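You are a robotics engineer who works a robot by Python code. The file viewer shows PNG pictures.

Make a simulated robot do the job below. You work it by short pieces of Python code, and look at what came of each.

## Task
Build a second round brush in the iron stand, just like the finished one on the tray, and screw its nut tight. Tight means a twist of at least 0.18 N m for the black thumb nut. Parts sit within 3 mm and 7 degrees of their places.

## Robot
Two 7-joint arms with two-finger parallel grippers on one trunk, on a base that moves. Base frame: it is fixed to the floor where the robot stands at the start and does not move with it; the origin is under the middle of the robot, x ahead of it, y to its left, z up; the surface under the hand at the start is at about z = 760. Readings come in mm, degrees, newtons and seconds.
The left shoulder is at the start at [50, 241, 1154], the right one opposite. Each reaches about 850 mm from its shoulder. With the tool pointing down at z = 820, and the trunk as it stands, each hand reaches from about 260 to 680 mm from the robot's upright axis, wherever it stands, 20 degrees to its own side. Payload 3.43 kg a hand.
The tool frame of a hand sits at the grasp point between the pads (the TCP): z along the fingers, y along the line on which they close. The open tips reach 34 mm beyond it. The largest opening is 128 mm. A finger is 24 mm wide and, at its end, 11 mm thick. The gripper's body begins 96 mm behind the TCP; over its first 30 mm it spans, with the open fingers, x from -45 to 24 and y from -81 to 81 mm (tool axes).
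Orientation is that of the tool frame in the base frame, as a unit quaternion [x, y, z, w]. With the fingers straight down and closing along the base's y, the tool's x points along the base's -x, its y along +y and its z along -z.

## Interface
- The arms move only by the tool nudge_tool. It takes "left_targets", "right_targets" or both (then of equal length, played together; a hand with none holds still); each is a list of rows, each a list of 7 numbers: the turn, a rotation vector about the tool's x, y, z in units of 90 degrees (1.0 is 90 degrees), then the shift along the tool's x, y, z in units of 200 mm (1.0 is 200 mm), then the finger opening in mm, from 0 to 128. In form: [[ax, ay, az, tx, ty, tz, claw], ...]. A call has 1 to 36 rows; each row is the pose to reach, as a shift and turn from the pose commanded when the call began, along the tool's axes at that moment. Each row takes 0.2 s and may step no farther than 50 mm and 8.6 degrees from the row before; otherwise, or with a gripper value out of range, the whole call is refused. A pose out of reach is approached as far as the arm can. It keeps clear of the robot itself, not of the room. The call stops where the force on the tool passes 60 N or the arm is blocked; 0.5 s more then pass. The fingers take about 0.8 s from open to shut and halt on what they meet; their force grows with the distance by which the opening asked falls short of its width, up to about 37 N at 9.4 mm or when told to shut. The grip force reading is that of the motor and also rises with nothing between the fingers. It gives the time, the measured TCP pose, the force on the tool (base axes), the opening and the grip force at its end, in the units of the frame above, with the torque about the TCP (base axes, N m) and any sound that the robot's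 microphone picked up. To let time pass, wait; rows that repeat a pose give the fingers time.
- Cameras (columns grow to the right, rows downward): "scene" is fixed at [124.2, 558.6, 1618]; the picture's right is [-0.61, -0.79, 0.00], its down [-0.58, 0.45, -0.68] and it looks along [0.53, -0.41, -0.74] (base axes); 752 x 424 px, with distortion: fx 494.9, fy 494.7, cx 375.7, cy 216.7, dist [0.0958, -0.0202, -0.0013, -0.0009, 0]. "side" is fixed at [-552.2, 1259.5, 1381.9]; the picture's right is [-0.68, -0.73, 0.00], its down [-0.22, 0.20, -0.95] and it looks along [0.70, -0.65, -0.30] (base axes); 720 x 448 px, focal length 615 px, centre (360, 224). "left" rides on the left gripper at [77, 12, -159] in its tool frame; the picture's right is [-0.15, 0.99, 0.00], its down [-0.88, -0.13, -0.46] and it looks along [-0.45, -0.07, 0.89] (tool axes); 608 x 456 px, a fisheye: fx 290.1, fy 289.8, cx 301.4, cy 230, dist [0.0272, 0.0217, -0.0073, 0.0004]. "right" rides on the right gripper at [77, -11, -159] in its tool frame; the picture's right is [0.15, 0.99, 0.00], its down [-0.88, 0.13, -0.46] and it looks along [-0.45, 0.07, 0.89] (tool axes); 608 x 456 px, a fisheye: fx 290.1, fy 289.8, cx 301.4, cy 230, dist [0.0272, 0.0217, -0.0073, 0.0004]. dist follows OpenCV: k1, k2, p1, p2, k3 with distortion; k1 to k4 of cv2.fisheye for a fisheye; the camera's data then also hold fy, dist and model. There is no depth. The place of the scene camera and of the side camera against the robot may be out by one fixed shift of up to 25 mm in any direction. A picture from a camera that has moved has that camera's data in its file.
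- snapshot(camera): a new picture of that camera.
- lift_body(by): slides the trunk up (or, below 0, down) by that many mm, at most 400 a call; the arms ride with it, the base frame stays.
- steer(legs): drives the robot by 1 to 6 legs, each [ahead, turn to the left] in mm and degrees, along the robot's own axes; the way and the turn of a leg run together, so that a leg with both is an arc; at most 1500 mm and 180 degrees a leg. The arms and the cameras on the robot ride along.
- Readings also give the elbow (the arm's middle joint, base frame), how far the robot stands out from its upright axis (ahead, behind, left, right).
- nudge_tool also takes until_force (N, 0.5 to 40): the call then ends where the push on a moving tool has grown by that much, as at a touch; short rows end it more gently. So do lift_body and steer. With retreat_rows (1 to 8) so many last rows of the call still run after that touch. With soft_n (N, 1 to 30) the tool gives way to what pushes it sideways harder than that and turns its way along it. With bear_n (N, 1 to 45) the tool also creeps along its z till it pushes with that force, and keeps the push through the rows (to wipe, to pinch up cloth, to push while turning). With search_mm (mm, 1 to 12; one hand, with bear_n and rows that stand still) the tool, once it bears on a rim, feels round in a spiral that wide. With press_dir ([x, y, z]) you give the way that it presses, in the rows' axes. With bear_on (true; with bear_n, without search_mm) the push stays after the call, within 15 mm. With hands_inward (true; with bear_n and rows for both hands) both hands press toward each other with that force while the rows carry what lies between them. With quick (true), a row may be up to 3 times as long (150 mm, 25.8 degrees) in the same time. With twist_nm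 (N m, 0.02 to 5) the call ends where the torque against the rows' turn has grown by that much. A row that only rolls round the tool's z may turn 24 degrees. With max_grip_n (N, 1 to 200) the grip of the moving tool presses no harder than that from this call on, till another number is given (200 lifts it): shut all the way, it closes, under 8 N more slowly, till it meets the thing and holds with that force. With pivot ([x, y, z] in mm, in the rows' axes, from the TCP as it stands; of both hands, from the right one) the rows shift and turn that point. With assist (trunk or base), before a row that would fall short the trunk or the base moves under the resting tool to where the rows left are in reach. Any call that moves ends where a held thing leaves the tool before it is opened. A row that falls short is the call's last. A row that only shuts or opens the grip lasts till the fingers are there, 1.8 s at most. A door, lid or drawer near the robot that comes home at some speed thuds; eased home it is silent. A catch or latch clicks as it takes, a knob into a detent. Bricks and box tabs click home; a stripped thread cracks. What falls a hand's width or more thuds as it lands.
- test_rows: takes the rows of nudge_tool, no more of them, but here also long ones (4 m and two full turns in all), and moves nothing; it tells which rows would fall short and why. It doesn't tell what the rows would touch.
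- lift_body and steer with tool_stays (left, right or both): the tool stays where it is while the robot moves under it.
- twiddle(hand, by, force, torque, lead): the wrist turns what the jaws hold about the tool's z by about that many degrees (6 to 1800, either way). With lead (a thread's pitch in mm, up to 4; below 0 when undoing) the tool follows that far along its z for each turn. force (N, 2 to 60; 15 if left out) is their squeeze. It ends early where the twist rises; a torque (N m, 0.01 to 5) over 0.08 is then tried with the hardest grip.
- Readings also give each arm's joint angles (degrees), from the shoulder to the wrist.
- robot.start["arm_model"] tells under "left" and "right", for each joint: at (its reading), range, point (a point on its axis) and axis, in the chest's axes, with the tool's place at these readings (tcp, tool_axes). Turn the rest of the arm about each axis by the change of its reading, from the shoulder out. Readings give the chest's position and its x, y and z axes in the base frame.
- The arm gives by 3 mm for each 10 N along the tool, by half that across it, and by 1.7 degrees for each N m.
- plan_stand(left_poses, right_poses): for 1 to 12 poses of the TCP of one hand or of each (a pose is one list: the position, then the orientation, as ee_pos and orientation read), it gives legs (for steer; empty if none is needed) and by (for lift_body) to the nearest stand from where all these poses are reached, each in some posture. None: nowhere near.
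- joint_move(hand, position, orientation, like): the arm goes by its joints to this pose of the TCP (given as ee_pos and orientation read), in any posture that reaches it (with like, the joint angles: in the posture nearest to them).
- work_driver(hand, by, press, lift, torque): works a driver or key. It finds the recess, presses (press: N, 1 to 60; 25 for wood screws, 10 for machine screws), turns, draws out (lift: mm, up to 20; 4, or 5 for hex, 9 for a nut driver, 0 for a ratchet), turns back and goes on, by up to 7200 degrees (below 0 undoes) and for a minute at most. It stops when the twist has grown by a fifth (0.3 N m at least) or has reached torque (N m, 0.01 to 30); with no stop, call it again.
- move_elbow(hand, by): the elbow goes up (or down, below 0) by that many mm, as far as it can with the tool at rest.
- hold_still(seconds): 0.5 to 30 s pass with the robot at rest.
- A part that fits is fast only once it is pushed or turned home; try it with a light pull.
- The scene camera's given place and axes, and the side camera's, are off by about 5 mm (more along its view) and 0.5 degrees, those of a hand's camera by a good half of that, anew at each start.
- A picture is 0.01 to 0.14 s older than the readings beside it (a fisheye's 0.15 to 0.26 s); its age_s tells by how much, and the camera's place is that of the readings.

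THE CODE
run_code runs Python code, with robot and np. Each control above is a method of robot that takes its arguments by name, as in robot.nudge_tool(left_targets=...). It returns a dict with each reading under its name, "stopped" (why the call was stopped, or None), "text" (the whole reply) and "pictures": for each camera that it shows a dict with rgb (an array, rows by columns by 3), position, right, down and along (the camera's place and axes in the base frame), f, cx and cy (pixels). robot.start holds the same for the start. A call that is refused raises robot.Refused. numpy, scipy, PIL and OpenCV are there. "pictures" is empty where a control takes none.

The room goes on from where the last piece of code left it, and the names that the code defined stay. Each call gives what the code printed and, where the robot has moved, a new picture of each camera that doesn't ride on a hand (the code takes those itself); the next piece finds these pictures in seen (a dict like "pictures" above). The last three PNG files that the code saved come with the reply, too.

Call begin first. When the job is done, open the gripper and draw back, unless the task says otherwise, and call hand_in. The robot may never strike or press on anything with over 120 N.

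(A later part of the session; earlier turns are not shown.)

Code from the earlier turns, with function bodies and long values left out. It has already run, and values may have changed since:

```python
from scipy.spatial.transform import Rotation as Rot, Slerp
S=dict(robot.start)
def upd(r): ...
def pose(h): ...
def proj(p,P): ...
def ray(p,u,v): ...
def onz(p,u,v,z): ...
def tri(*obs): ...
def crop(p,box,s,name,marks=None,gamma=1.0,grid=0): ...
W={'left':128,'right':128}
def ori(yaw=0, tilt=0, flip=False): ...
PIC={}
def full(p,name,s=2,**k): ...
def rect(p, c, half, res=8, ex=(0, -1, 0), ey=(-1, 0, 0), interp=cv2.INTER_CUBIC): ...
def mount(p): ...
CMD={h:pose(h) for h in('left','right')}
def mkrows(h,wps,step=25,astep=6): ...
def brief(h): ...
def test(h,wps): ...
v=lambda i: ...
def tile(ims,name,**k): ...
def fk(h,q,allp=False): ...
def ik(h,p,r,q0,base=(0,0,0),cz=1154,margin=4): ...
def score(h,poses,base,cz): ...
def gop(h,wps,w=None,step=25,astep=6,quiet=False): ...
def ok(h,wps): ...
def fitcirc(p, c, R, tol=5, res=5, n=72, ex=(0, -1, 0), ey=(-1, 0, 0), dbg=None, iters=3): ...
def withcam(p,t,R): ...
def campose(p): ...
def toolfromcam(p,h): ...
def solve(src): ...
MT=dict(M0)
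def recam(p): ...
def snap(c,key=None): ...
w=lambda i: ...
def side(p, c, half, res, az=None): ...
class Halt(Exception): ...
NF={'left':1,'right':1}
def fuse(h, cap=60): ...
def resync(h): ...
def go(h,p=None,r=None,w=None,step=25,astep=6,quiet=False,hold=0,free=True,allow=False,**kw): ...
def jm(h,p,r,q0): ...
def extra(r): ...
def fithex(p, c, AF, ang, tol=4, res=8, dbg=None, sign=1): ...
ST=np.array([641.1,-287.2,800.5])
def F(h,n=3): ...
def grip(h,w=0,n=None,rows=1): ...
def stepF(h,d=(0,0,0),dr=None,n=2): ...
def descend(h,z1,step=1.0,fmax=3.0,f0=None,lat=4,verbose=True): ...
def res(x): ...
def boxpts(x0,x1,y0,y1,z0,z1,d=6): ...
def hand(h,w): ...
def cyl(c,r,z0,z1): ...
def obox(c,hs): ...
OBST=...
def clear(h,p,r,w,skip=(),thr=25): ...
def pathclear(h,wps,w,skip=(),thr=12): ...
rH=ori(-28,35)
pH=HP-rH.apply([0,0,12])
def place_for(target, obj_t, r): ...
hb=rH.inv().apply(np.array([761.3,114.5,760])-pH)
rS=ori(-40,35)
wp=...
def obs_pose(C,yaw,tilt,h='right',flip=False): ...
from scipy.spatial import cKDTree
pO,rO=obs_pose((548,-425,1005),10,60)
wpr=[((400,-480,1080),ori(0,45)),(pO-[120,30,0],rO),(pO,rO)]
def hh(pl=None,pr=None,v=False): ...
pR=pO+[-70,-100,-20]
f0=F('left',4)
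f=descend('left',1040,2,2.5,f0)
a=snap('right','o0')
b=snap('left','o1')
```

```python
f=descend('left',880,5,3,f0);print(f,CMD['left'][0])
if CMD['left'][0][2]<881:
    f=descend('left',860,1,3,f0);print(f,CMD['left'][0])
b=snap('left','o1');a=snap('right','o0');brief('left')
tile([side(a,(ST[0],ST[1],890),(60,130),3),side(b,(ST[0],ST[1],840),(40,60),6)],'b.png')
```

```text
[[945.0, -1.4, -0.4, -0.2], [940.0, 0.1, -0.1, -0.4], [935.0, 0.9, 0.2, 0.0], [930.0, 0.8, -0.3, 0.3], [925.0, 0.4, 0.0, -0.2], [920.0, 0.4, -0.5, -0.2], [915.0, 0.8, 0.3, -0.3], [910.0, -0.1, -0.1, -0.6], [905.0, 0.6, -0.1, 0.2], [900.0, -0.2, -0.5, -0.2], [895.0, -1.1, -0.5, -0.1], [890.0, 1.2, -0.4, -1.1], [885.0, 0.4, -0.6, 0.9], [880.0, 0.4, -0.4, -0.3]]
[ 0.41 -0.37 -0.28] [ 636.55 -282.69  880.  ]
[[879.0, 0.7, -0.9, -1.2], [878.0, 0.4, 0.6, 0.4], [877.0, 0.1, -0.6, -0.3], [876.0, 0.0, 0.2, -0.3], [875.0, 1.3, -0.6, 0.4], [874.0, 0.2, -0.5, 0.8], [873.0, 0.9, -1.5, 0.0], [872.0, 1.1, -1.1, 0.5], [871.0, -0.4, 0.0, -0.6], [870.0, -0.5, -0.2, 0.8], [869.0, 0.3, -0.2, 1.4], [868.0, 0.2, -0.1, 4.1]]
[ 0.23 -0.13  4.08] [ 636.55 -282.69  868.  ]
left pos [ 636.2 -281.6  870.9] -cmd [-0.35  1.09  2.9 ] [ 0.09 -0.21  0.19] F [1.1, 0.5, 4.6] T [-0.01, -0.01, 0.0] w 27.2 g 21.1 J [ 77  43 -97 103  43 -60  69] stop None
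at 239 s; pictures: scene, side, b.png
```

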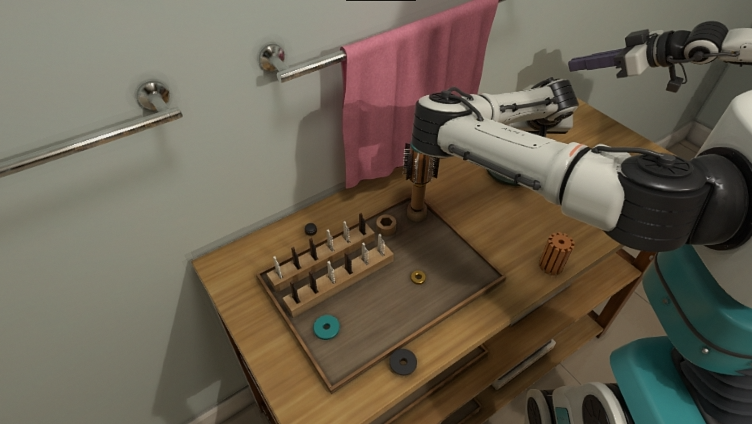

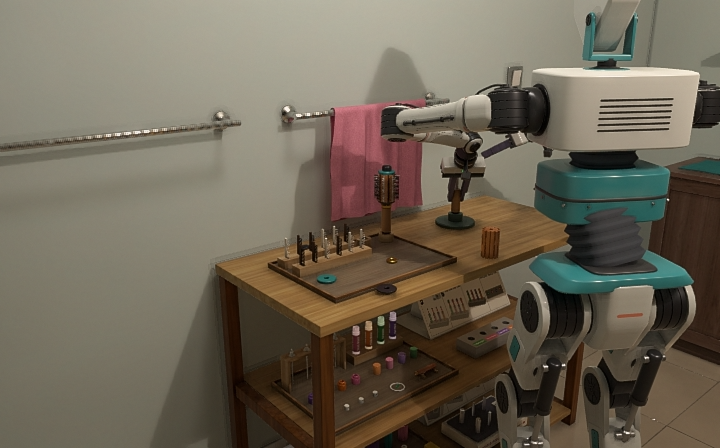

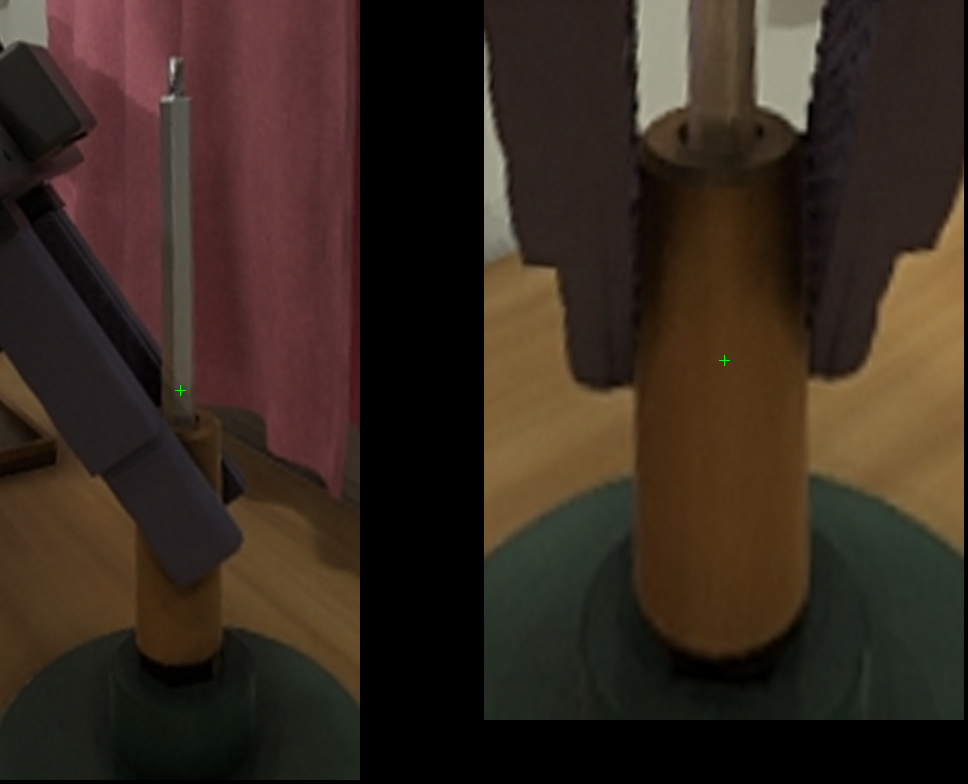

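```python
stepF('left',(0,0,1.2))
grip('left',50)
hd=np.array([np.cos(np.radians(-40)),np.sin(np.radians(-40)),0])
go('left',CMD['left'][0]-70*hd+[0,0,20],step=15)
b=snap('left','o1')
OBST['handle']=cyl(ST,14,800,879)
RG=np.array([529.05,125.2,775.8]);r0_=ori(-3.3,0)
wp=[((570,-150,930),ori(-20,10)),((545,0,920),r0_),((RG[0],RG[1],880),r0_)]
pathclear('left',wp,50)
if ok('left',wp+[((RG[0],RG[1],800),r0_)]):
    gop('left',wp,w=46);go('left',(RG[0],RG[1],825),hold=1);print(S['left_elbow'])
    p=snap('left','g0');dbg=[];print(fitcirc(p,RG,15,tol=3,res=8,dbg=dbg),fitcirc(p,RG,6.3,tol=2,res=8,dbg=dbg))
    tile(dbg+[side(b,(ST[0],ST[1],860),(50,90),3)],'a.png')
```

```text
left pos [ 635.3 -282.   869.3] -cmd [-1.25  0.69  0.1 ] [-0.05 -0.27  0.17] F [0.0, -0.4, 0.1] T [0.02, -0.02, 0.02] w 50.3 g 0.1 J [ 77  43 -97 103  43 -60  70] stop None
left pos [ 582.6 -239.   890.3] -cmd [-0.32 -1.31  1.1 ] [ 0.05 -0.31  0.2 ] F [0.8, -0.3, -0.1] T [-0.01, -0.01, 0.0] w 50.3 g 0.2 J [ 77  51 -98 120  39 -67  76] stop None
left pos [527.2 125.  880.6] -cmd [-1.85 -0.2   0.6 ] [-0.23  0.01 -0.25] F [0.1, -0.8, 0.2] T [0.02, -0.01, -0.02] w 46.2 g 0.2 J [ 75 107 -96 128  81 -71  53] stop None
left pos [529.1 126.4 825.2] -cmd [0.05 1.2  0.2 ] [-0.11  0.   -0.25] F [-1.2, -1.1, -0.7] T [0.02, 0.01, 0.01] w 46.2 g 0.0 J [  70  101 -102  123   75  -61   56] stop None
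[377.4, 339.8, 1209.3]
(array([530.3 , 123.82, 775.8 ]), np.float64(14.737765586946308), np.float64(0.19711287238571984)) (array([529.81, 124.02, 775.8 ]), np.float64(6.579257009176111), np.float64(0.1901167854344341))
at 249 s; pictures: scene, side, a.png
```

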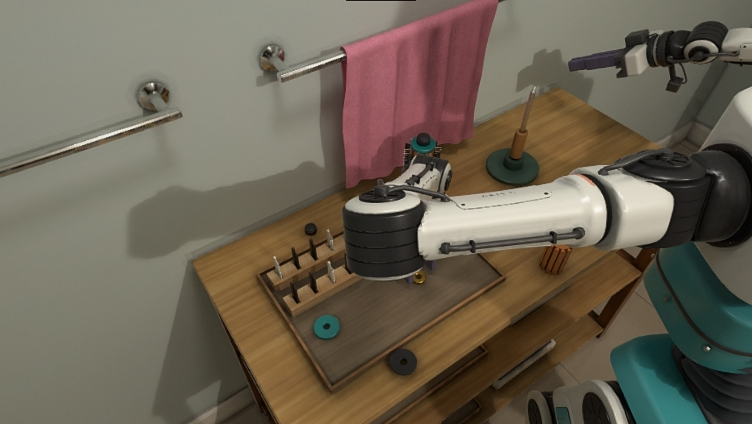

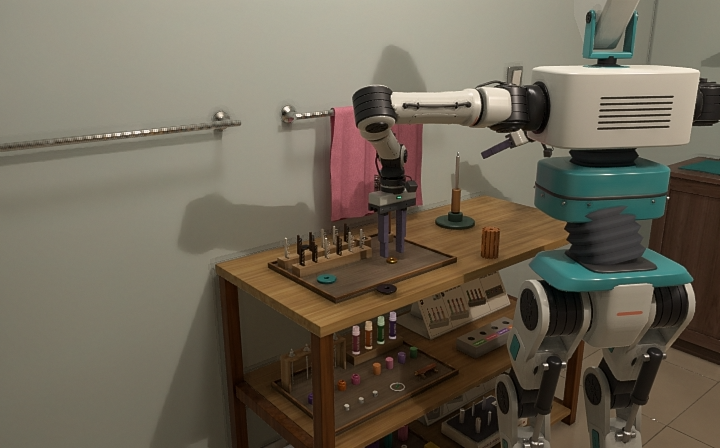

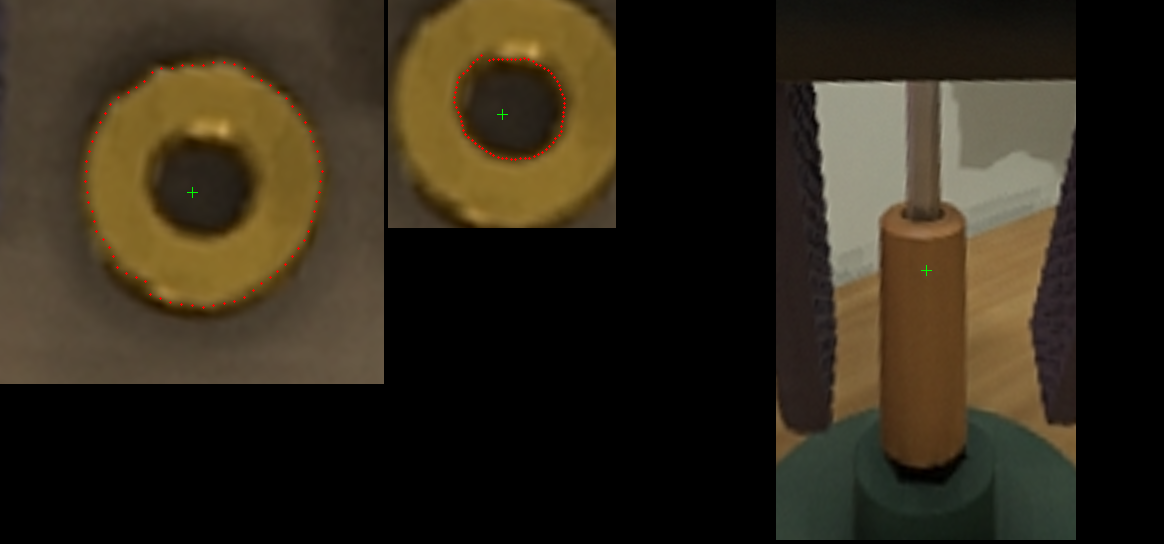

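```python
go('left',(530,124.1,808),step=8,free=False)
f=descend('left',795,0.7,2.0);zt=CMD['left'][0][2]+f[2]*0.3;print('touch TCP z',zt)
go('left',(530,124.1,zt+1.2),free=False,quiet=True)
snap('left','g1')
grip('left',0,n=20);print(F('left'))
p=snap('left','g2');pG=CMD['left'][0].copy()
go('left',pG+[0,0,20],step=5,free=False);p=snap('left','g3')
dbg=[]
for k,dz in(('g1',0),('g2',0),('g3',20)):print(fitcirc(PIC[k],(530,124,775.8+dz),6.4,tol=2,res=10,dbg=dbg))
tile([crop(PIC[k],(260,160,350,240),6,None,grid=20) for k in('g1','g2','g3')],'a.png',cross=False)
```

```text
left pos [529.7 124.6 808. ] -cmd [-0.3  0.5  0. ] [-0.11  0.   -0.24] F [1.1, 0.0, -0.4] T [0.02, 0.0, 0.02] w 46.2 g 0.0 J [  68   99 -104  121   74  -58   57] stop None
[[807.3, 0.0, -0.4, -0.6], [806.6, 0.0, -0.5, 0.0], [805.9, -0.4, -0.2, -0.1], [805.2, 1.1, -0.0, -0.3], [804.5, -0.1, -0.2, -0.1], [803.8, 1.0, -0.3, -1.4], [803.1, -0.4, -0.4, -0.6], [802.4, -0.1, 0.7, 0.5], [801.7, -0.1, 0.4, -0.3], [801.0, 0.5, 0.6, 1.7], [800.3, 0.2, 0.3, 2.3]]
touch TCP z 800.9839999999995
left pos [529.5 125.  801.2] -cmd [-0.5   0.9  -0.98] [-0.1   0.23 -0.24] F [-0.6, 0.0, 0.3] T [0.01, 0.02, 0.0] w 30.0 g 18.4 J [  68   99 -104  121   73  -58   57] stop None
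[-0.06 -0.07  0.02]
left pos [530.1 125.1 824.4] -cmd [0.1  1.   2.22] [-0.1   0.23 -0.01] F [0.5, 0.6, 0.3] T [0.01, -0.04, -0.01] w 29.9 g 17.9 J [  68  101 -101  123   75  -61   56] stop None
(array([530.73, 123.99, 775.8 ]), np.float64(6.449744484873842), np.float64(0.18372577505520482))
(array([529.8 , 124.51, 775.8 ]), np.float64(6.4682789238713), np.float64(0.21155821794531127))
(array([530.55, 124.03, 795.8 ]), np.float64(7.188881270457485), np.float64(0.12155379619808437))
at 261 s; pictures: scene, side, a.png
```

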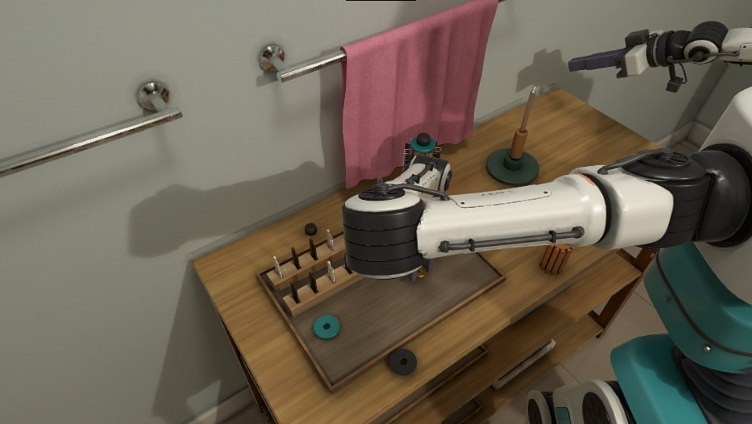

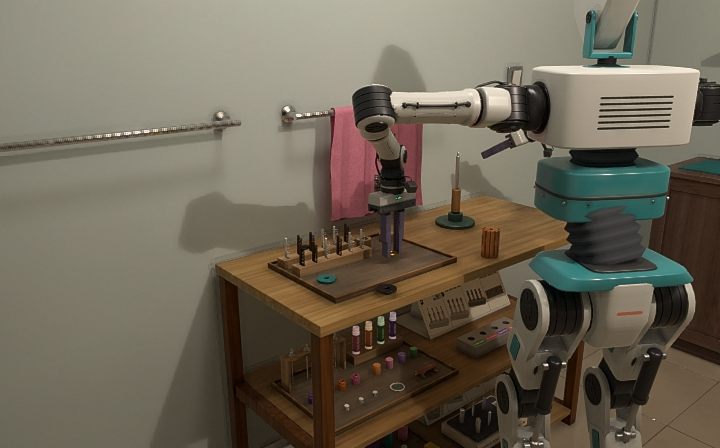

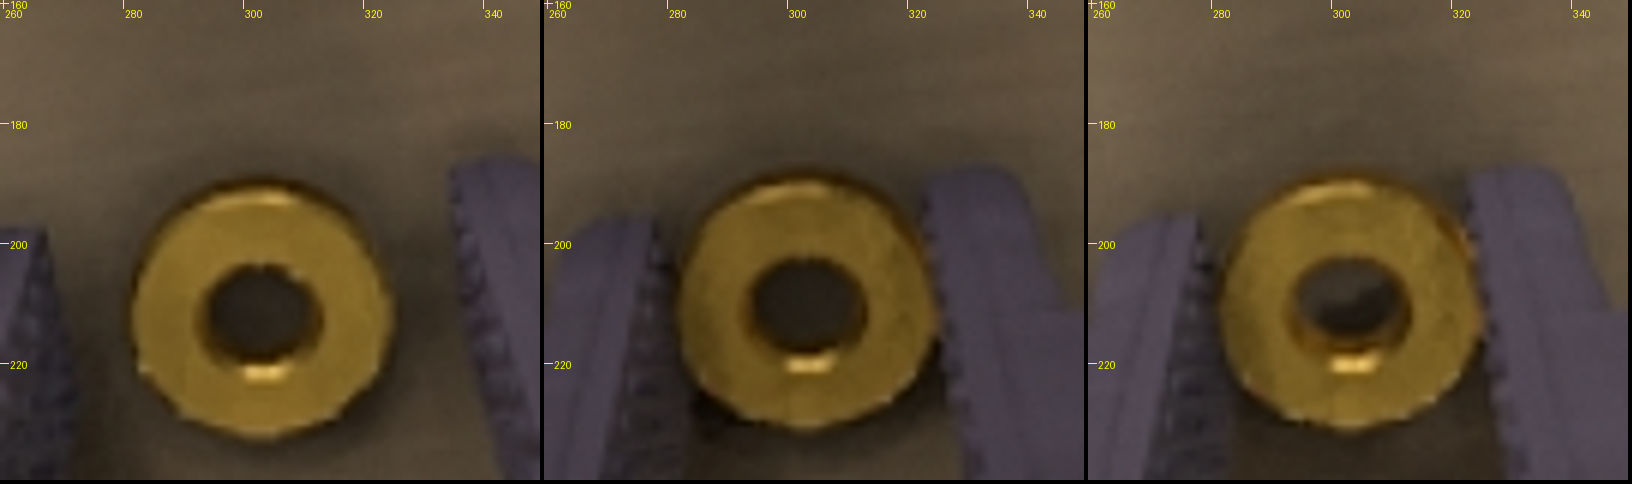

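```python
def rgo(p,r,mingap=20,**k):
    _,poses=mkrows('right',[(p,r,W['right'])],30,10)
    g=min(hh(None,q) for q in poses[::-1][::2])
    if g<mingap: raise Halt('hands too close %d'%g)
    if not ok('right',[(p,r)]):raise Halt('reach')
    return go('right',p,r,**k)
rV=ori(-35,0)
def carry(z,r,via=((550,0),(570,-150)),zs=(930,1000),step=25):
    wp=[((a,b,zz),Rot.from_rotvec((r*CMD['left'][1].inv()).as_rotvec()*t)*CMD['left'][1]) for (a,b),zz,t in zip(via,zs,(0.3,0.7))]
    wp+=[((600,-240,z),r),((ST[0],ST[1],z),r)]
    bad=pathclear('left',wp,max(W['left'],S['left_width']))
    if any(v[0]<5 for v in bad.values()) or not ok('left',wp):raise Halt('path')
    gop('left',wp,step=step)
go('left',(530,124,900),quiet=True)
carry(1050,rV)
for C,yaw in(((535,-445,1005),10),((545,-450,1005),5),((530,-440,1005),0)):
    q=obs_pose(C,yaw,60);print(C,hh(None,q,True),hh((CMD['left'][0]-[0,0,40],rV),q,True),clear('right',*q,4))
```

```text
left pos [ 640.3 -285.3 1048.7] -cmd [-0.8  1.9 -1.3] [-0.03 -0.11  0.2 ] F [0.1, 0.3, -0.6] T [-0.01, -0.02, 0.0] w 29.9 g 18.3 J [  95   24  -80   64   89 -102   39] stop None
(535, -445, 1005) (11, 'finger', 'body') (3, 'body', 'body') []
(545, -450, 1005) (26, 'body', 'body') (3, 'body', 'body') []
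(530, -440, 1005) (24, 'finger', 'body') (3, 'body', 'body') []
at 268 s; pictures: scene, side
```

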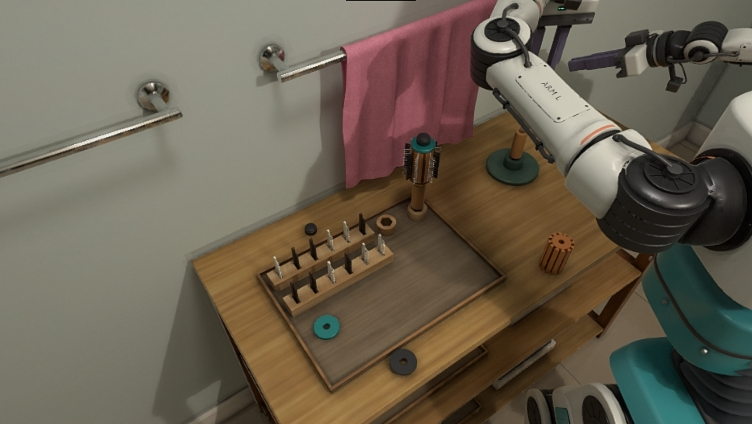

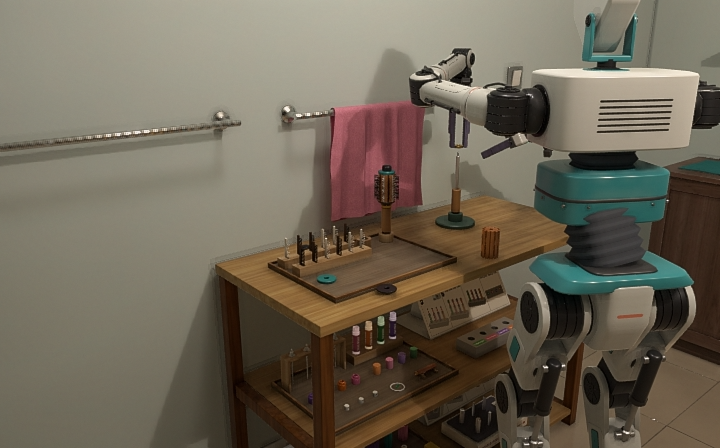

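```python
def two(z,half=(30,30),res=10,gamma=0.8,name='a.png',c=None,extra_=()):
    a=snap('right','oR');b=snap('left','oL');c=(ST[0],ST[1],z) if c is None else c
    ims=[side(a,c,half,res),side(b,c,half,res),*extra_]
    tile(ims,name,gamma=gamma)
    for p in(a,b):
        d=np.array(c)-p['position'];print('view az',round(np.degrees(np.arctan2(d[1],d[0])),1),'elev',round(np.degrees(np.arctan2(-d[2],np.hypot(*d[:2]))),1),'dist',round(np.linalg.norm(d)))
    return a,b
go('left',(ST[0],ST[1],1040),hold=1,free=False)
a,b=two(1005)
tile([rect(b,(ST[0],ST[1],1003),25,12)],'b.png')
```

```text
left pos [ 641.7 -285.2 1039.1] -cmd [ 0.6  2.  -0.9] [-0.03 -0.11  0.19] F [-0.4, 0.3, -0.2] T [-0.01, 0.0, 0.01] w 29.9 g 18.5 J [  94   25  -80   64   88 -102   39] stop None
view az 55.5 elev -3.9 dist 289
view az -43.3 elev 67.6 dist 207
at 269 s; pictures: scene, side, a.png, b.png
```

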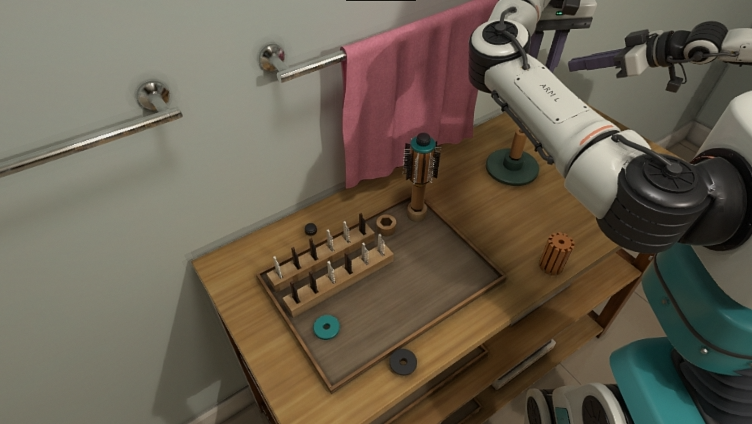

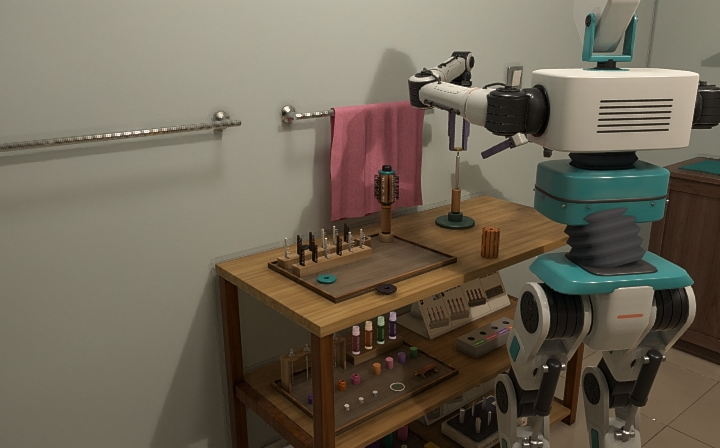

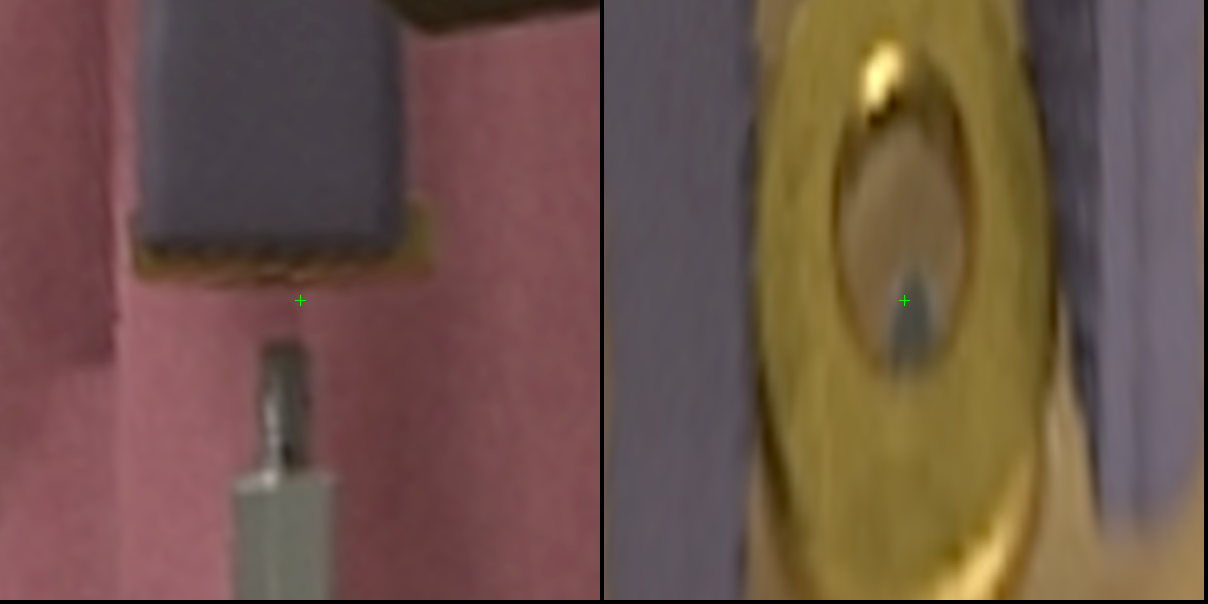

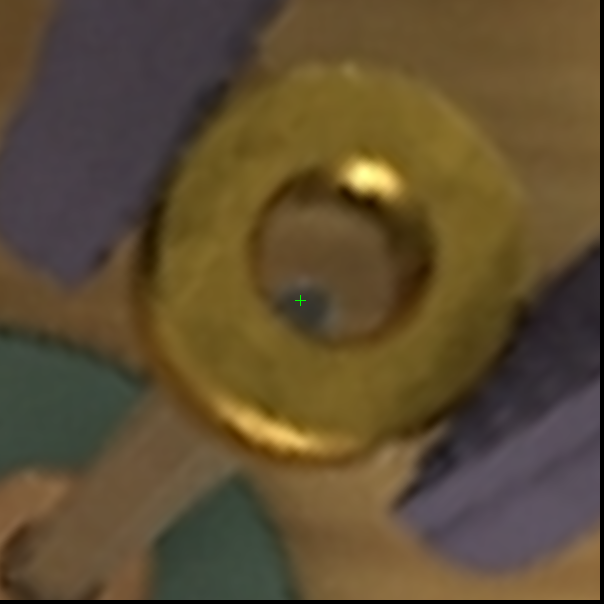

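```python
print([hh((CMD['left'][0]-[0,0,d],rV),None) for d in(0,40,80,130)])
stepF('left',(-0.2,-0.4,-3))
f0=F('left',4)
f=descend('left',1008,2,2.5,f0)
if CMD['left'][0][2]<1009: f=descend('left',922,5,3,f0)
if CMD['left'][0][2]<923: f=descend('left',908,1,2.5,f0)
print(f,CMD['left'][0]);a,b=two(885,(40,40),7)
```

```text
[95, 68, 59, 58]
[[1033.0, 0.3, 0.5, -0.3], [1031.0, -0.3, -0.0, -0.9], [1029.0, 0.8, 0.4, -0.4], [1027.0, -0.3, 1.1, 0.0], [1025.0, -0.5, 0.8, 0.2], [1023.0, -0.4, 0.7, 0.1], [1021.0, 0.4, -0.0, 0.1], [1019.0, -1.2, -0.2, 0.1], [1017.0, 0.1, 0.4, -1.0], [1015.0, 0.5, 0.4, 0.1], [1013.0, -0.9, 0.1, 0.6], [1011.0, 0.2, 0.9, -1.0], [1009.0, 0.4, 0.3, -0.6], [1008.0, -0.1, 0.5, 1.3]]
[[983.0, -0.0, 0.6, 0.7], [978.0, -0.6, -0.6, -0.4], [973.0, 1.1, 0.4, -0.1], [968.0, 1.0, -0.0, 0.1], [963.0, -0.3, -0.2, -0.1], [958.0, -0.3, 0.2, -0.7], [953.0, -0.5, -0.7, 0.6], [948.0, -0.2, 0.3, 0.4], [943.0, -0.4, 1.1, 0.5], [938.0, -0.2, -0.1, 0.0], [933.0, -0.9, -0.1, -0.5], [928.0, -0.0, 0.3, -0.5], [923.0, -0.1, 0.4, -0.9], [922.0, 0.1, -0.2, 0.5]]
[[921.0, 0.2, -0.0, -0.6], [920.0, 0.7, -0.3, 0.1], [919.0, -0.0, -0.0, -0.5], [918.0, -0.6, 0.6, -0.7], [917.0, -0.0, -0.0, -0.1], [916.0, 0.1, 1.1, -0.7], [915.0, 1.0, 0.6, 0.3], [914.0, -0.0, 0.6, 1.4], [913.0, 0.1, 0.2, 4.1]]
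[0.07 0.19 4.07] [ 640.9 -287.6  913. ]
view az 55.5 elev 19.2 dist 305
view az -43.0 elev 66.9 dist 200
at 294 s; pictures: scene, side, a.png
```

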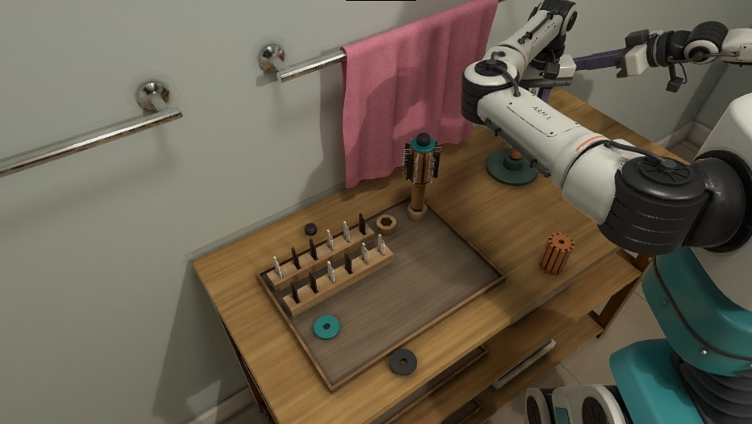

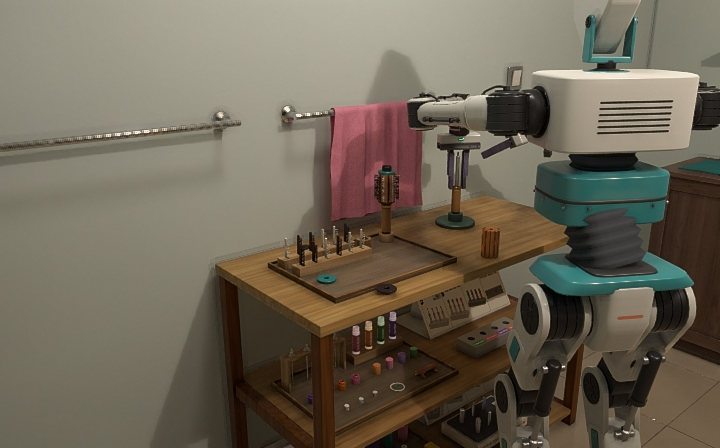

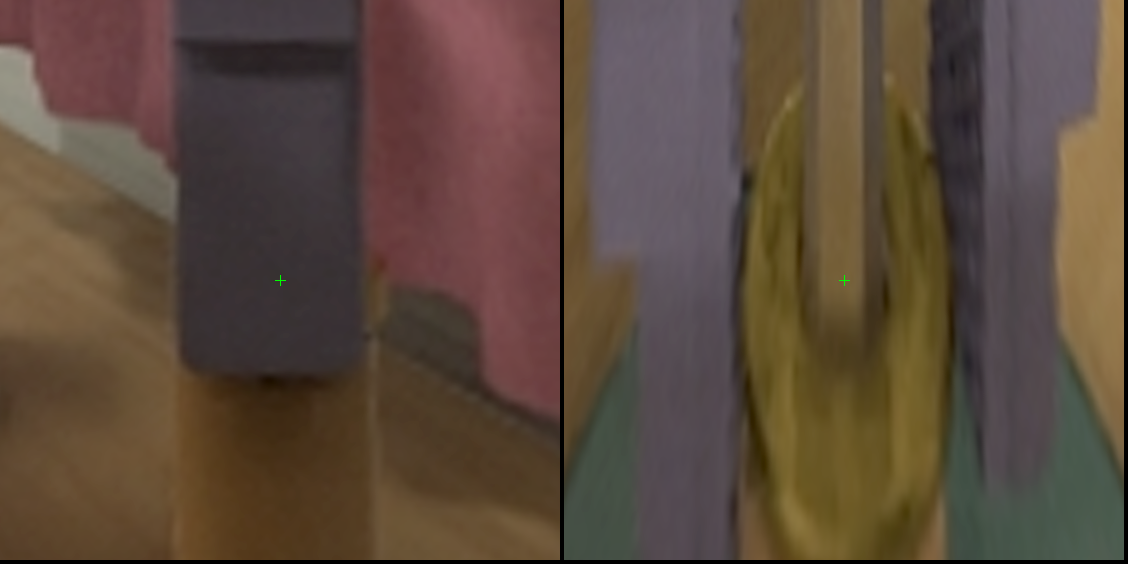

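```python
stepF('left',(0,0,1.2))
grip('left',50)
go('left',(ST[0],ST[1],1055),step=20)
a=snap('right')
CN=np.array([409.4,267.5,771.7])
def back(p,r,w,via=((570,-150,1000),(550,0,930))):
    wp=[((600,-240,CMD['left'][0][2]),CMD['left'][1])]+[(v,Rot.from_rotvec((r*CMD['left'][1].inv()).as_rotvec()*t)*CMD['left'][1]) for v,t in zip(via,(0.3,0.7,1,1))]+[(p,r)]
    bad=pathclear('left',wp,w)
    if any(v[0]<5 for v in bad.values()) or not ok('left',wp):raise Halt('path')
    gop('left',wp,w=w);print(S['left_elbow'])
back((CN[0],CN[1],825),r0_,68,via=((570,-150,1000),(550,0,930),(510,200,880)))
go('left',hold=1,quiet=True)
p=snap('left','g0');dbg=[];print(fitcirc(p,CN,25,tol=3,res=6,dbg=dbg),fitcirc(p,CN,6.5,tol=2,res=8,dbg=dbg))
tile(dbg+[side(a,(ST[0],ST[1],890),(50,120),3)],'a.png')
```

```text
left pos [ 640.3 -287.2  913.5] -cmd [-0.6  0.4 -0.7] [-0.03 -0.11  0.19] F [0.2, 0.3, 0.1] T [0.03, 0.0, 0.04] w 49.8 g 0.0 J [ 83  26 -85  66  83 -89  40] stop None
left pos [ 638.9 -285.4 1056. ] -cmd [-2.2  1.8  1. ] [-0.03 -0.11  0.19] F [-0.3, -0.5, -0.4] T [0.02, 0.0, 0.0] w 49.8 g 0.0 J [  97   24  -82   63   91 -102   39] stop None
left pos [407.9 270.3 827.4] -cmd [-1.5  2.8  2.4] [-0.11  0.23 -0.14] F [-0.1, -0.6, 0.8] T [-0.02, 0.0, 0.0] w 67.5 g 0.0 J [  69  138 -113  131   77  -52   24] stop None
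[194.2, 362.4, 1248.9]
(array([410.07, 265.5 , 771.7 ]), np.float64(24.702147906876142), np.float64(0.19004835241878126)) (array([410.27, 265.43, 771.7 ]), np.float64(7.251750696251757), np.float64(0.20005718304006725))
at 306 s; pictures: scene, side, a.png
```

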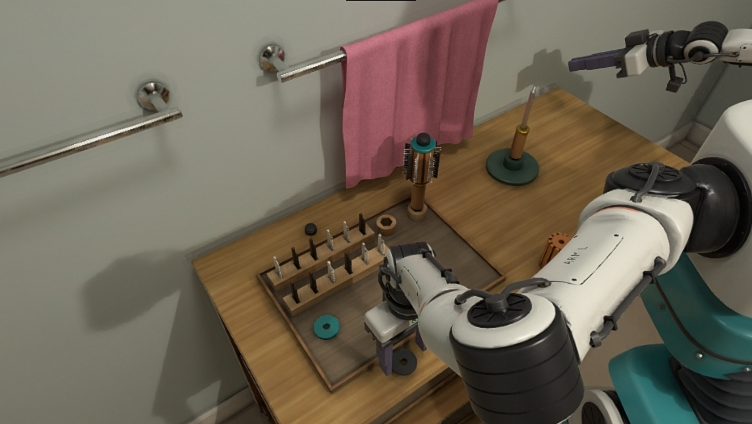

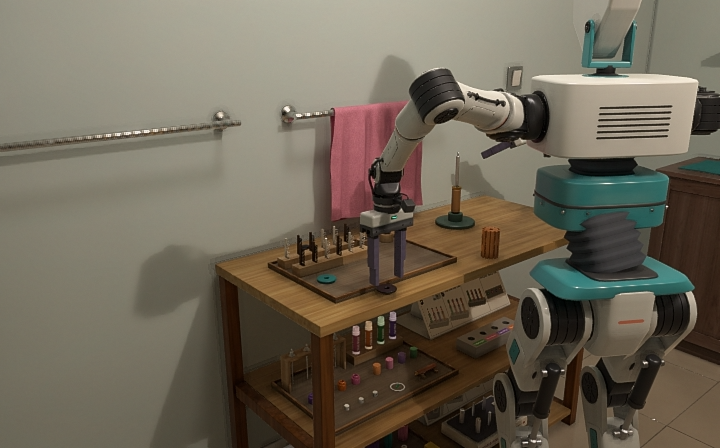

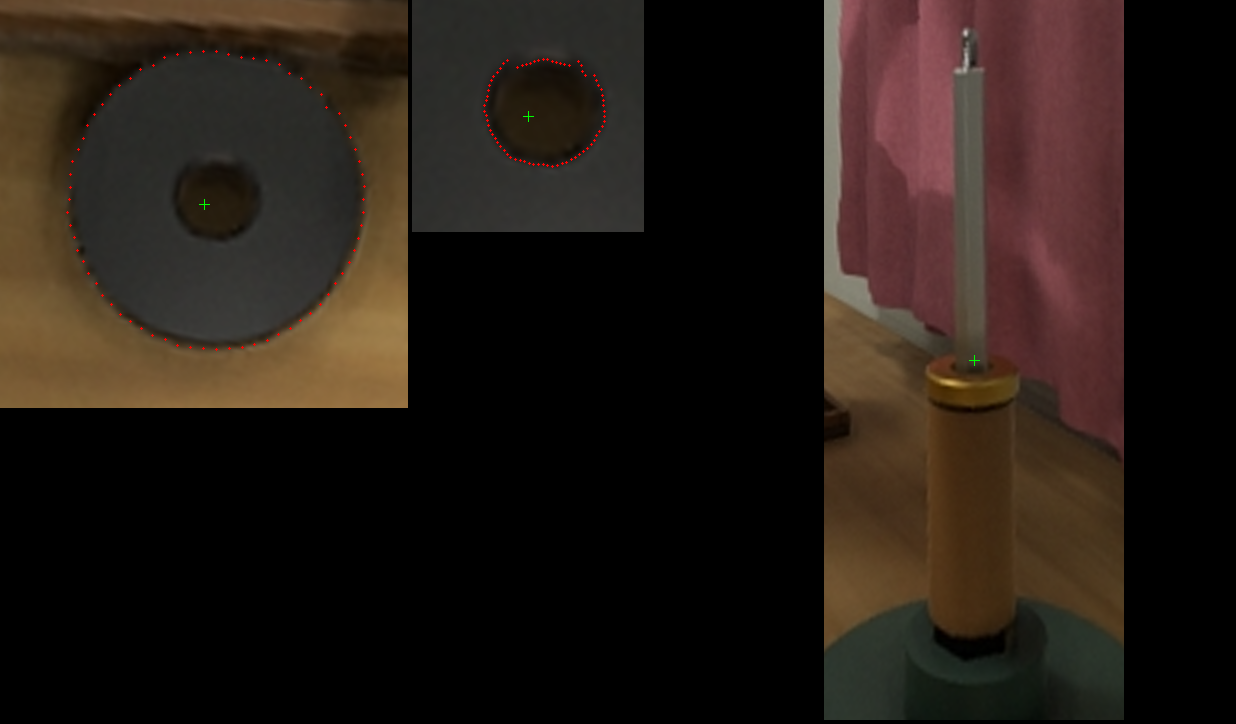

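```python
go('left',(410.3,265.5,801),step=8,free=False,quiet=True)
f=descend('left',788,0.8,2.0);zt=CMD['left'][0][2]+f[2]*0.3;print('touch TCP z',zt)
go('left',(410.3,265.5,zt+2.5),free=False,quiet=True)
snap('left','g1')
grip('left',0,n=18);print(F('left'))
p=snap('left','g2');pG=CMD['left'][0].copy()
go('left',pG+[-2,0,25],step=5,free=False);p=snap('left','g3')
for k,d in(('g1',(0,0,0)),('g2',(0,0,0)),('g3',(-2,0,25))):print(fitcirc(PIC[k],np.array((410.3,265.5,771.7))+d,25,tol=2,res=6))
tile([crop(PIC[k],(245,150,365,255),5,None,grid=20) for k in('g1','g2','g3')],'a.png',cross=False,gamma=0.7)
```

```text
[[800.2, 0.5, 0.1, 0.3], [799.4, -0.1, -1.1, -0.2], [798.6, -1.1, 0.1, 0.2], [797.8, -1.1, 0.0, 0.7], [797.0, -0.4, -0.1, 0.1], [796.2, 0.2, 0.6, -0.0], [795.4, 0.6, -0.1, -0.3], [794.6, 1.0, -0.3, -0.5], [793.8, 0.1, 0.0, 0.4], [793.0, -1.1, -1.4, 1.9], [792.2, -0.9, 0.1, 2.8]]
touch TCP z 793.0430000000005
left pos [410.4 266.4 795.9] -cmd [0.1  0.9  0.36] [ 0.01  0.34 -0.13] F [0.0, 0.0, 0.1] T [0.02, -0.03, -0.02] w 49.0 g 17.3 J [  70  133 -119  128   72  -48   29] stop None
[ 0.09  0.29 -0.18]
left pos [406.8 266.2 821.5] -cmd [-1.5   0.7   0.96] [ 0.12  0.22 -0.13] F [-0.3, 0.3, 0.0] T [-0.03, 0.01, -0.01] w 49.0 g 17.7 J [  68  137 -114  131   76  -51   26] stop None
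(array([409.49, 265.86, 771.7 ]), np.float64(25.10411238095697), np.float64(0.2027190834527346))
(array([408.22, 265.62, 771.7 ]), np.float64(24.868361812831335), np.float64(0.2193668990824751))
(array([406.43, 265.47, 796.7 ]), np.float64(24.980009250076595), np.float64(0.29957857482434314))
at 319 s; pictures: scene, side, a.png
```

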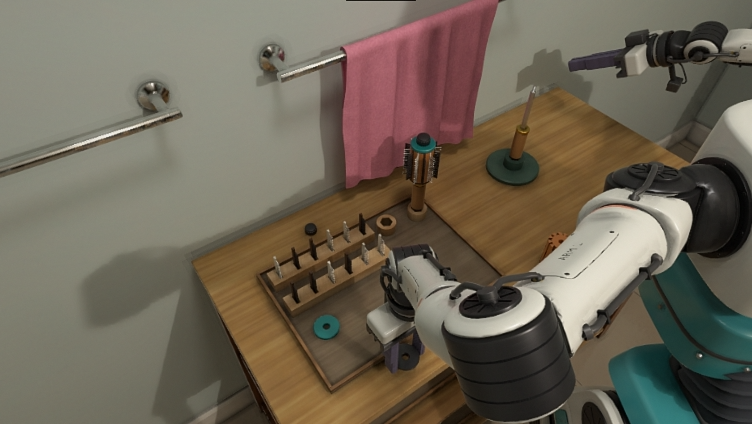

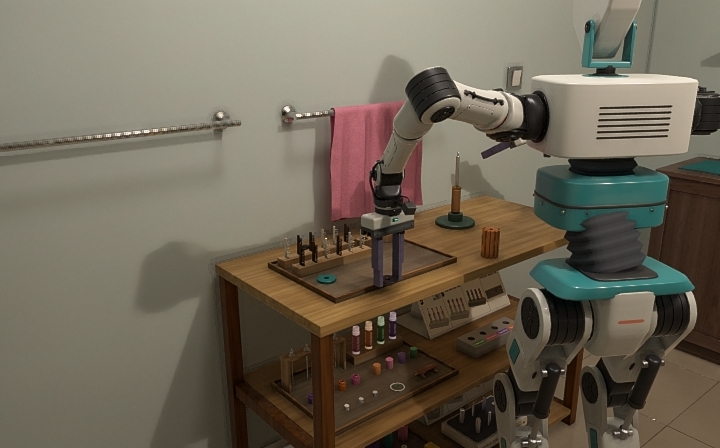

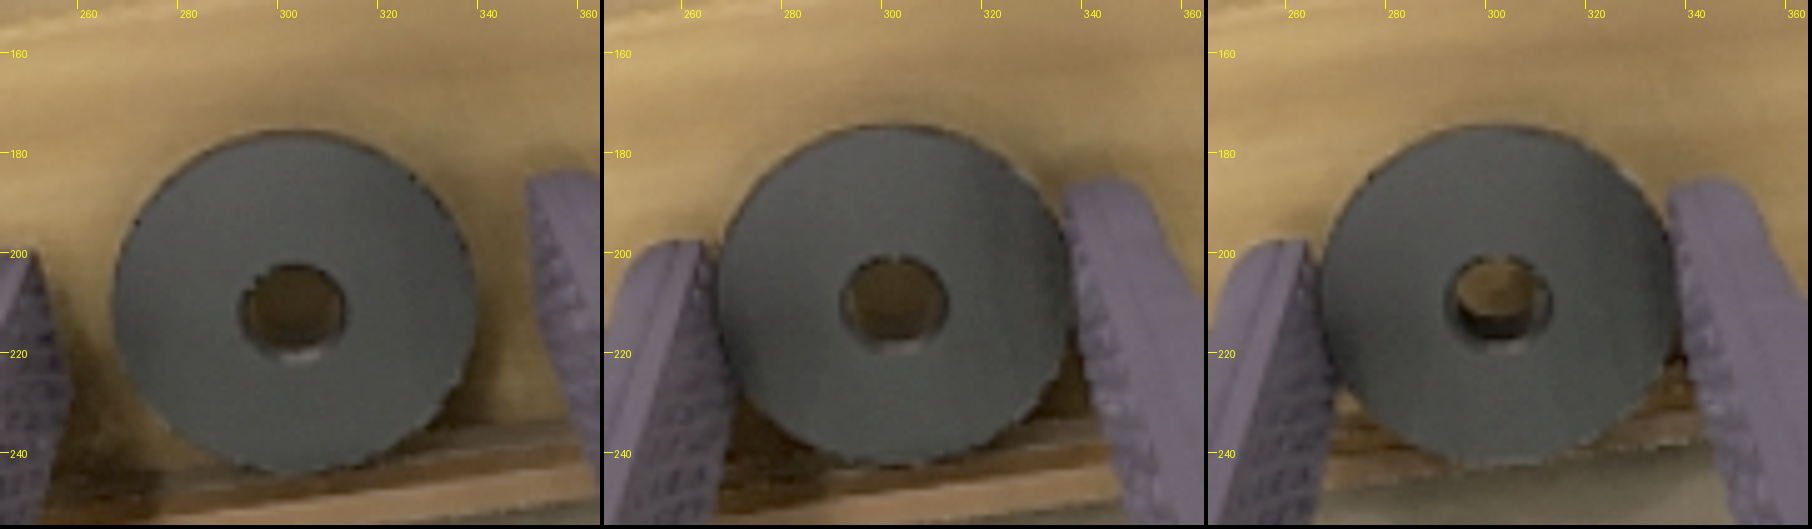

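```python
def fuse(h,cap=15):
    NF[h]+=1;g=1/min(NF[h],cap);p,r=pose(h);pc,rc=CMD[h]
    CMD[h]=(pc+g*(p-pc),Rot.from_rotvec(g*(r*rc.inv()).as_rotvec())*rc)
go('left',(450,250,850),quiet=True);go('left',(520,180,880),quiet=True)
carry(1050,rV)
go('left',np.array([ST[0],ST[1],1040])-rV.apply([1.9,0,0]),hold=1,free=False)
a,b=two(1005)
tile([rect(b,(ST[0],ST[1],1003),25,12)],'b.png')
```

```text
left pos [ 638.7 -287.8 1049.5] -cmd [-2.4 -0.6 -0.5] [ 0.18 -0.18  0.09] F [-0.6, 0.2, -0.3] T [0.01, 0.0, -0.04] w 49.0 g 17.4 J [  97   24  -81   63   90 -103   39] stop None
left pos [ 640.4 -287.1 1039.9] -cmd [-2.26  1.19 -0.1 ] [ 0.03 -0.24  0.08] F [-0.2, 0.0, -0.2] T [-0.04, 0.0, 0.05] w 49.0 g 17.8 J [  97   24  -83   63   91 -102   39] stop None
view az 55.5 elev -3.9 dist 289
view az -43.5 elev 68.1 dist 206
at 329 s; pictures: scene, side, a.png, b.png
```

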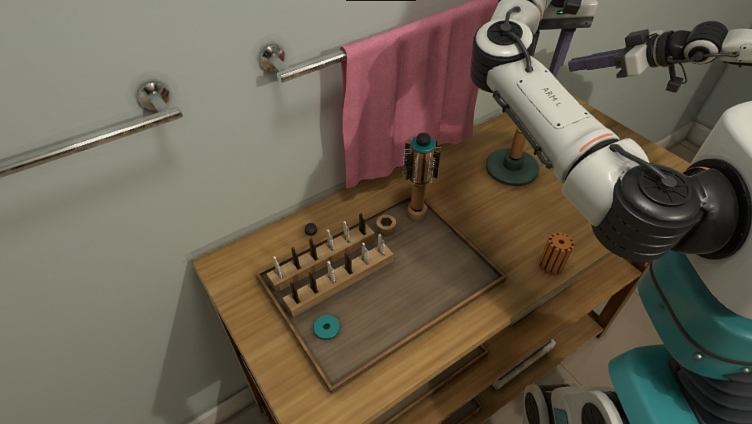

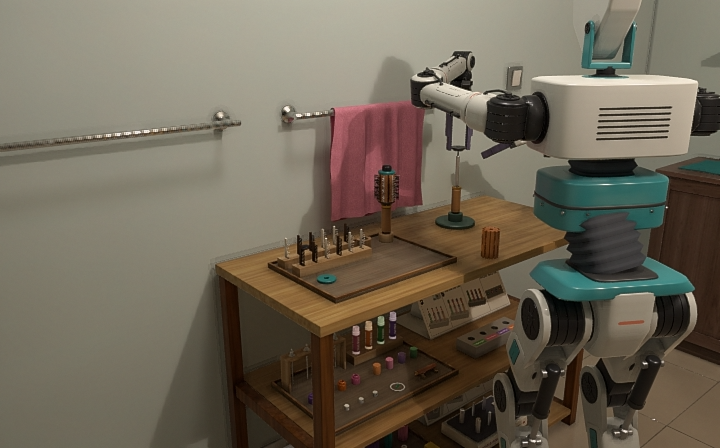

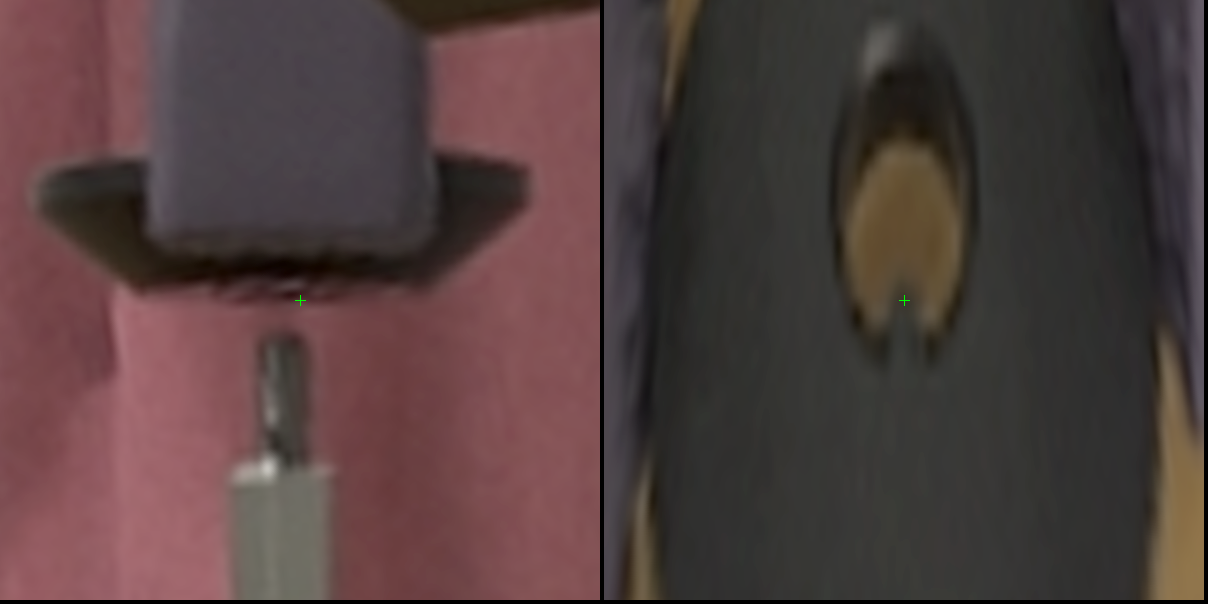

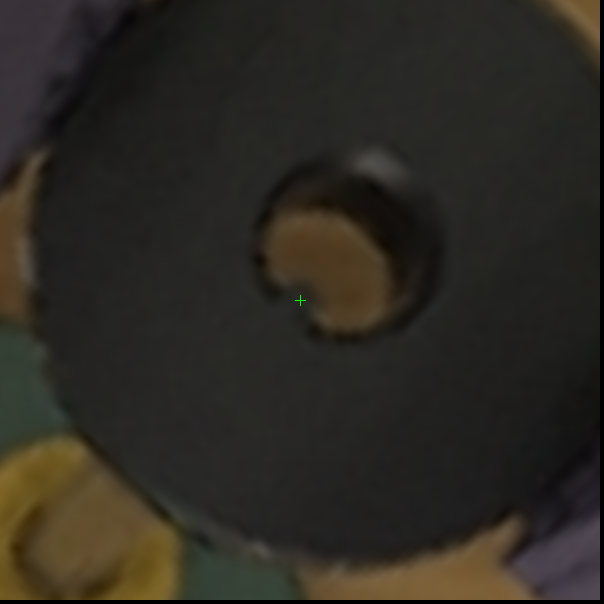

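```python
print(S['chest position'],[hh((CMD['left'][0]-[0,0,d],rV),None) for d in(0,40,80,120)])
f0=F('left',4)
f=descend('left',1008,2,2.5,f0)
if CMD['left'][0][2]<1009: f=descend('left',931,5,3,f0)
if CMD['left'][0][2]<932: f=descend('left',918,1,2.5,f0)
print(f,CMD['left'][0])
if 920<CMD['left'][0][2]<926:
    stepF('left',(0,0,f[2]*0.3));grip('left',70);go('left',(ST[0],ST[1],1055),step=20)
a=snap('right');tile([side(a,(ST[0],ST[1],900),(50,110),4)],'a.png',gamma=0.8)
```

```text
[63.4, -107.2, 1177.3] [94, 68, 59, 58]
[[1034.0, -0.9, -0.3, 0.1], [1032.0, 0.5, -0.7, -0.2], [1030.0, 0.8, -0.3, 0.0], [1028.0, -0.0, -0.6, 0.0], [1026.0, -0.0, -1.2, 0.3], [1024.0, -0.3, -0.1, 0.5], [1022.0, -0.4, -1.1, 0.6], [1020.0, -0.8, 0.3, -0.5], [1018.0, -0.2, -1.0, 0.6], [1016.0, 0.2, -0.6, 1.1], [1014.0, -0.6, -1.0, -0.2], [1012.0, 1.0, 0.0, 0.0], [1010.0, -0.2, 0.3, 0.1], [1008.0, -0.2, 0.1, 0.3]]
[[993.0, 0.2, 0.4, 1.0], [988.0, 0.3, 0.0, -0.9], [983.0, -0.7, -0.2, -0.5], [978.0, -0.3, -0.2, 0.2], [973.0, 0.3, 0.5, -0.1], [968.0, 0.4, -0.1, -0.5], [963.0, 0.4, 0.7, -0.1], [958.0, -0.6, 0.8, -0.2], [953.0, 1.0, -0.4, -0.2], [948.0, 0.6, -0.5, -0.3], [943.0, -0.9, 0.7, 0.4], [938.0, -0.2, 0.4, -0.4], [933.0, 0.4, -0.8, 0.0], [931.0, -0.4, 0.1, -0.5]]
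[[930.0, 0.4, -0.1, 0.7], [929.0, -0.6, 0.2, -0.2], [928.0, 0.8, -0.3, 0.2], [927.0, 0.1, -0.8, 0.0], [926.0, -0.6, 0.5, 0.2], [925.0, 0.4, -0.3, 0.0], [924.0, -0.1, -0.9, 0.7], [923.0, -0.6, -0.1, 3.0]]
[-0.63 -0.08  2.99] [ 642.66 -288.29  923.  ]
left pos [ 642.3 -287.8  922.5] -cmd [-0.36  0.49 -1.4 ] [0.38 0.13 0.08] F [-0.1, 0.1, -0.2] T [-0.05, -0.04, 0.0] w 70.3 g 0.2 J [ 85  25 -86  65  85 -91  39] stop None
left pos [ 640.4 -286.2 1055.2] -cmd [-0.7  1.   0.2] [0.02 0.12 0.08] F [-0.1, -0.7, -0.1] T [-0.01, 0.04, 0.01] w 70.3 g 0.1 J [  98   23  -82   62   91 -104   38] stop None
at 356 s; pictures: scene, side, a.png
```

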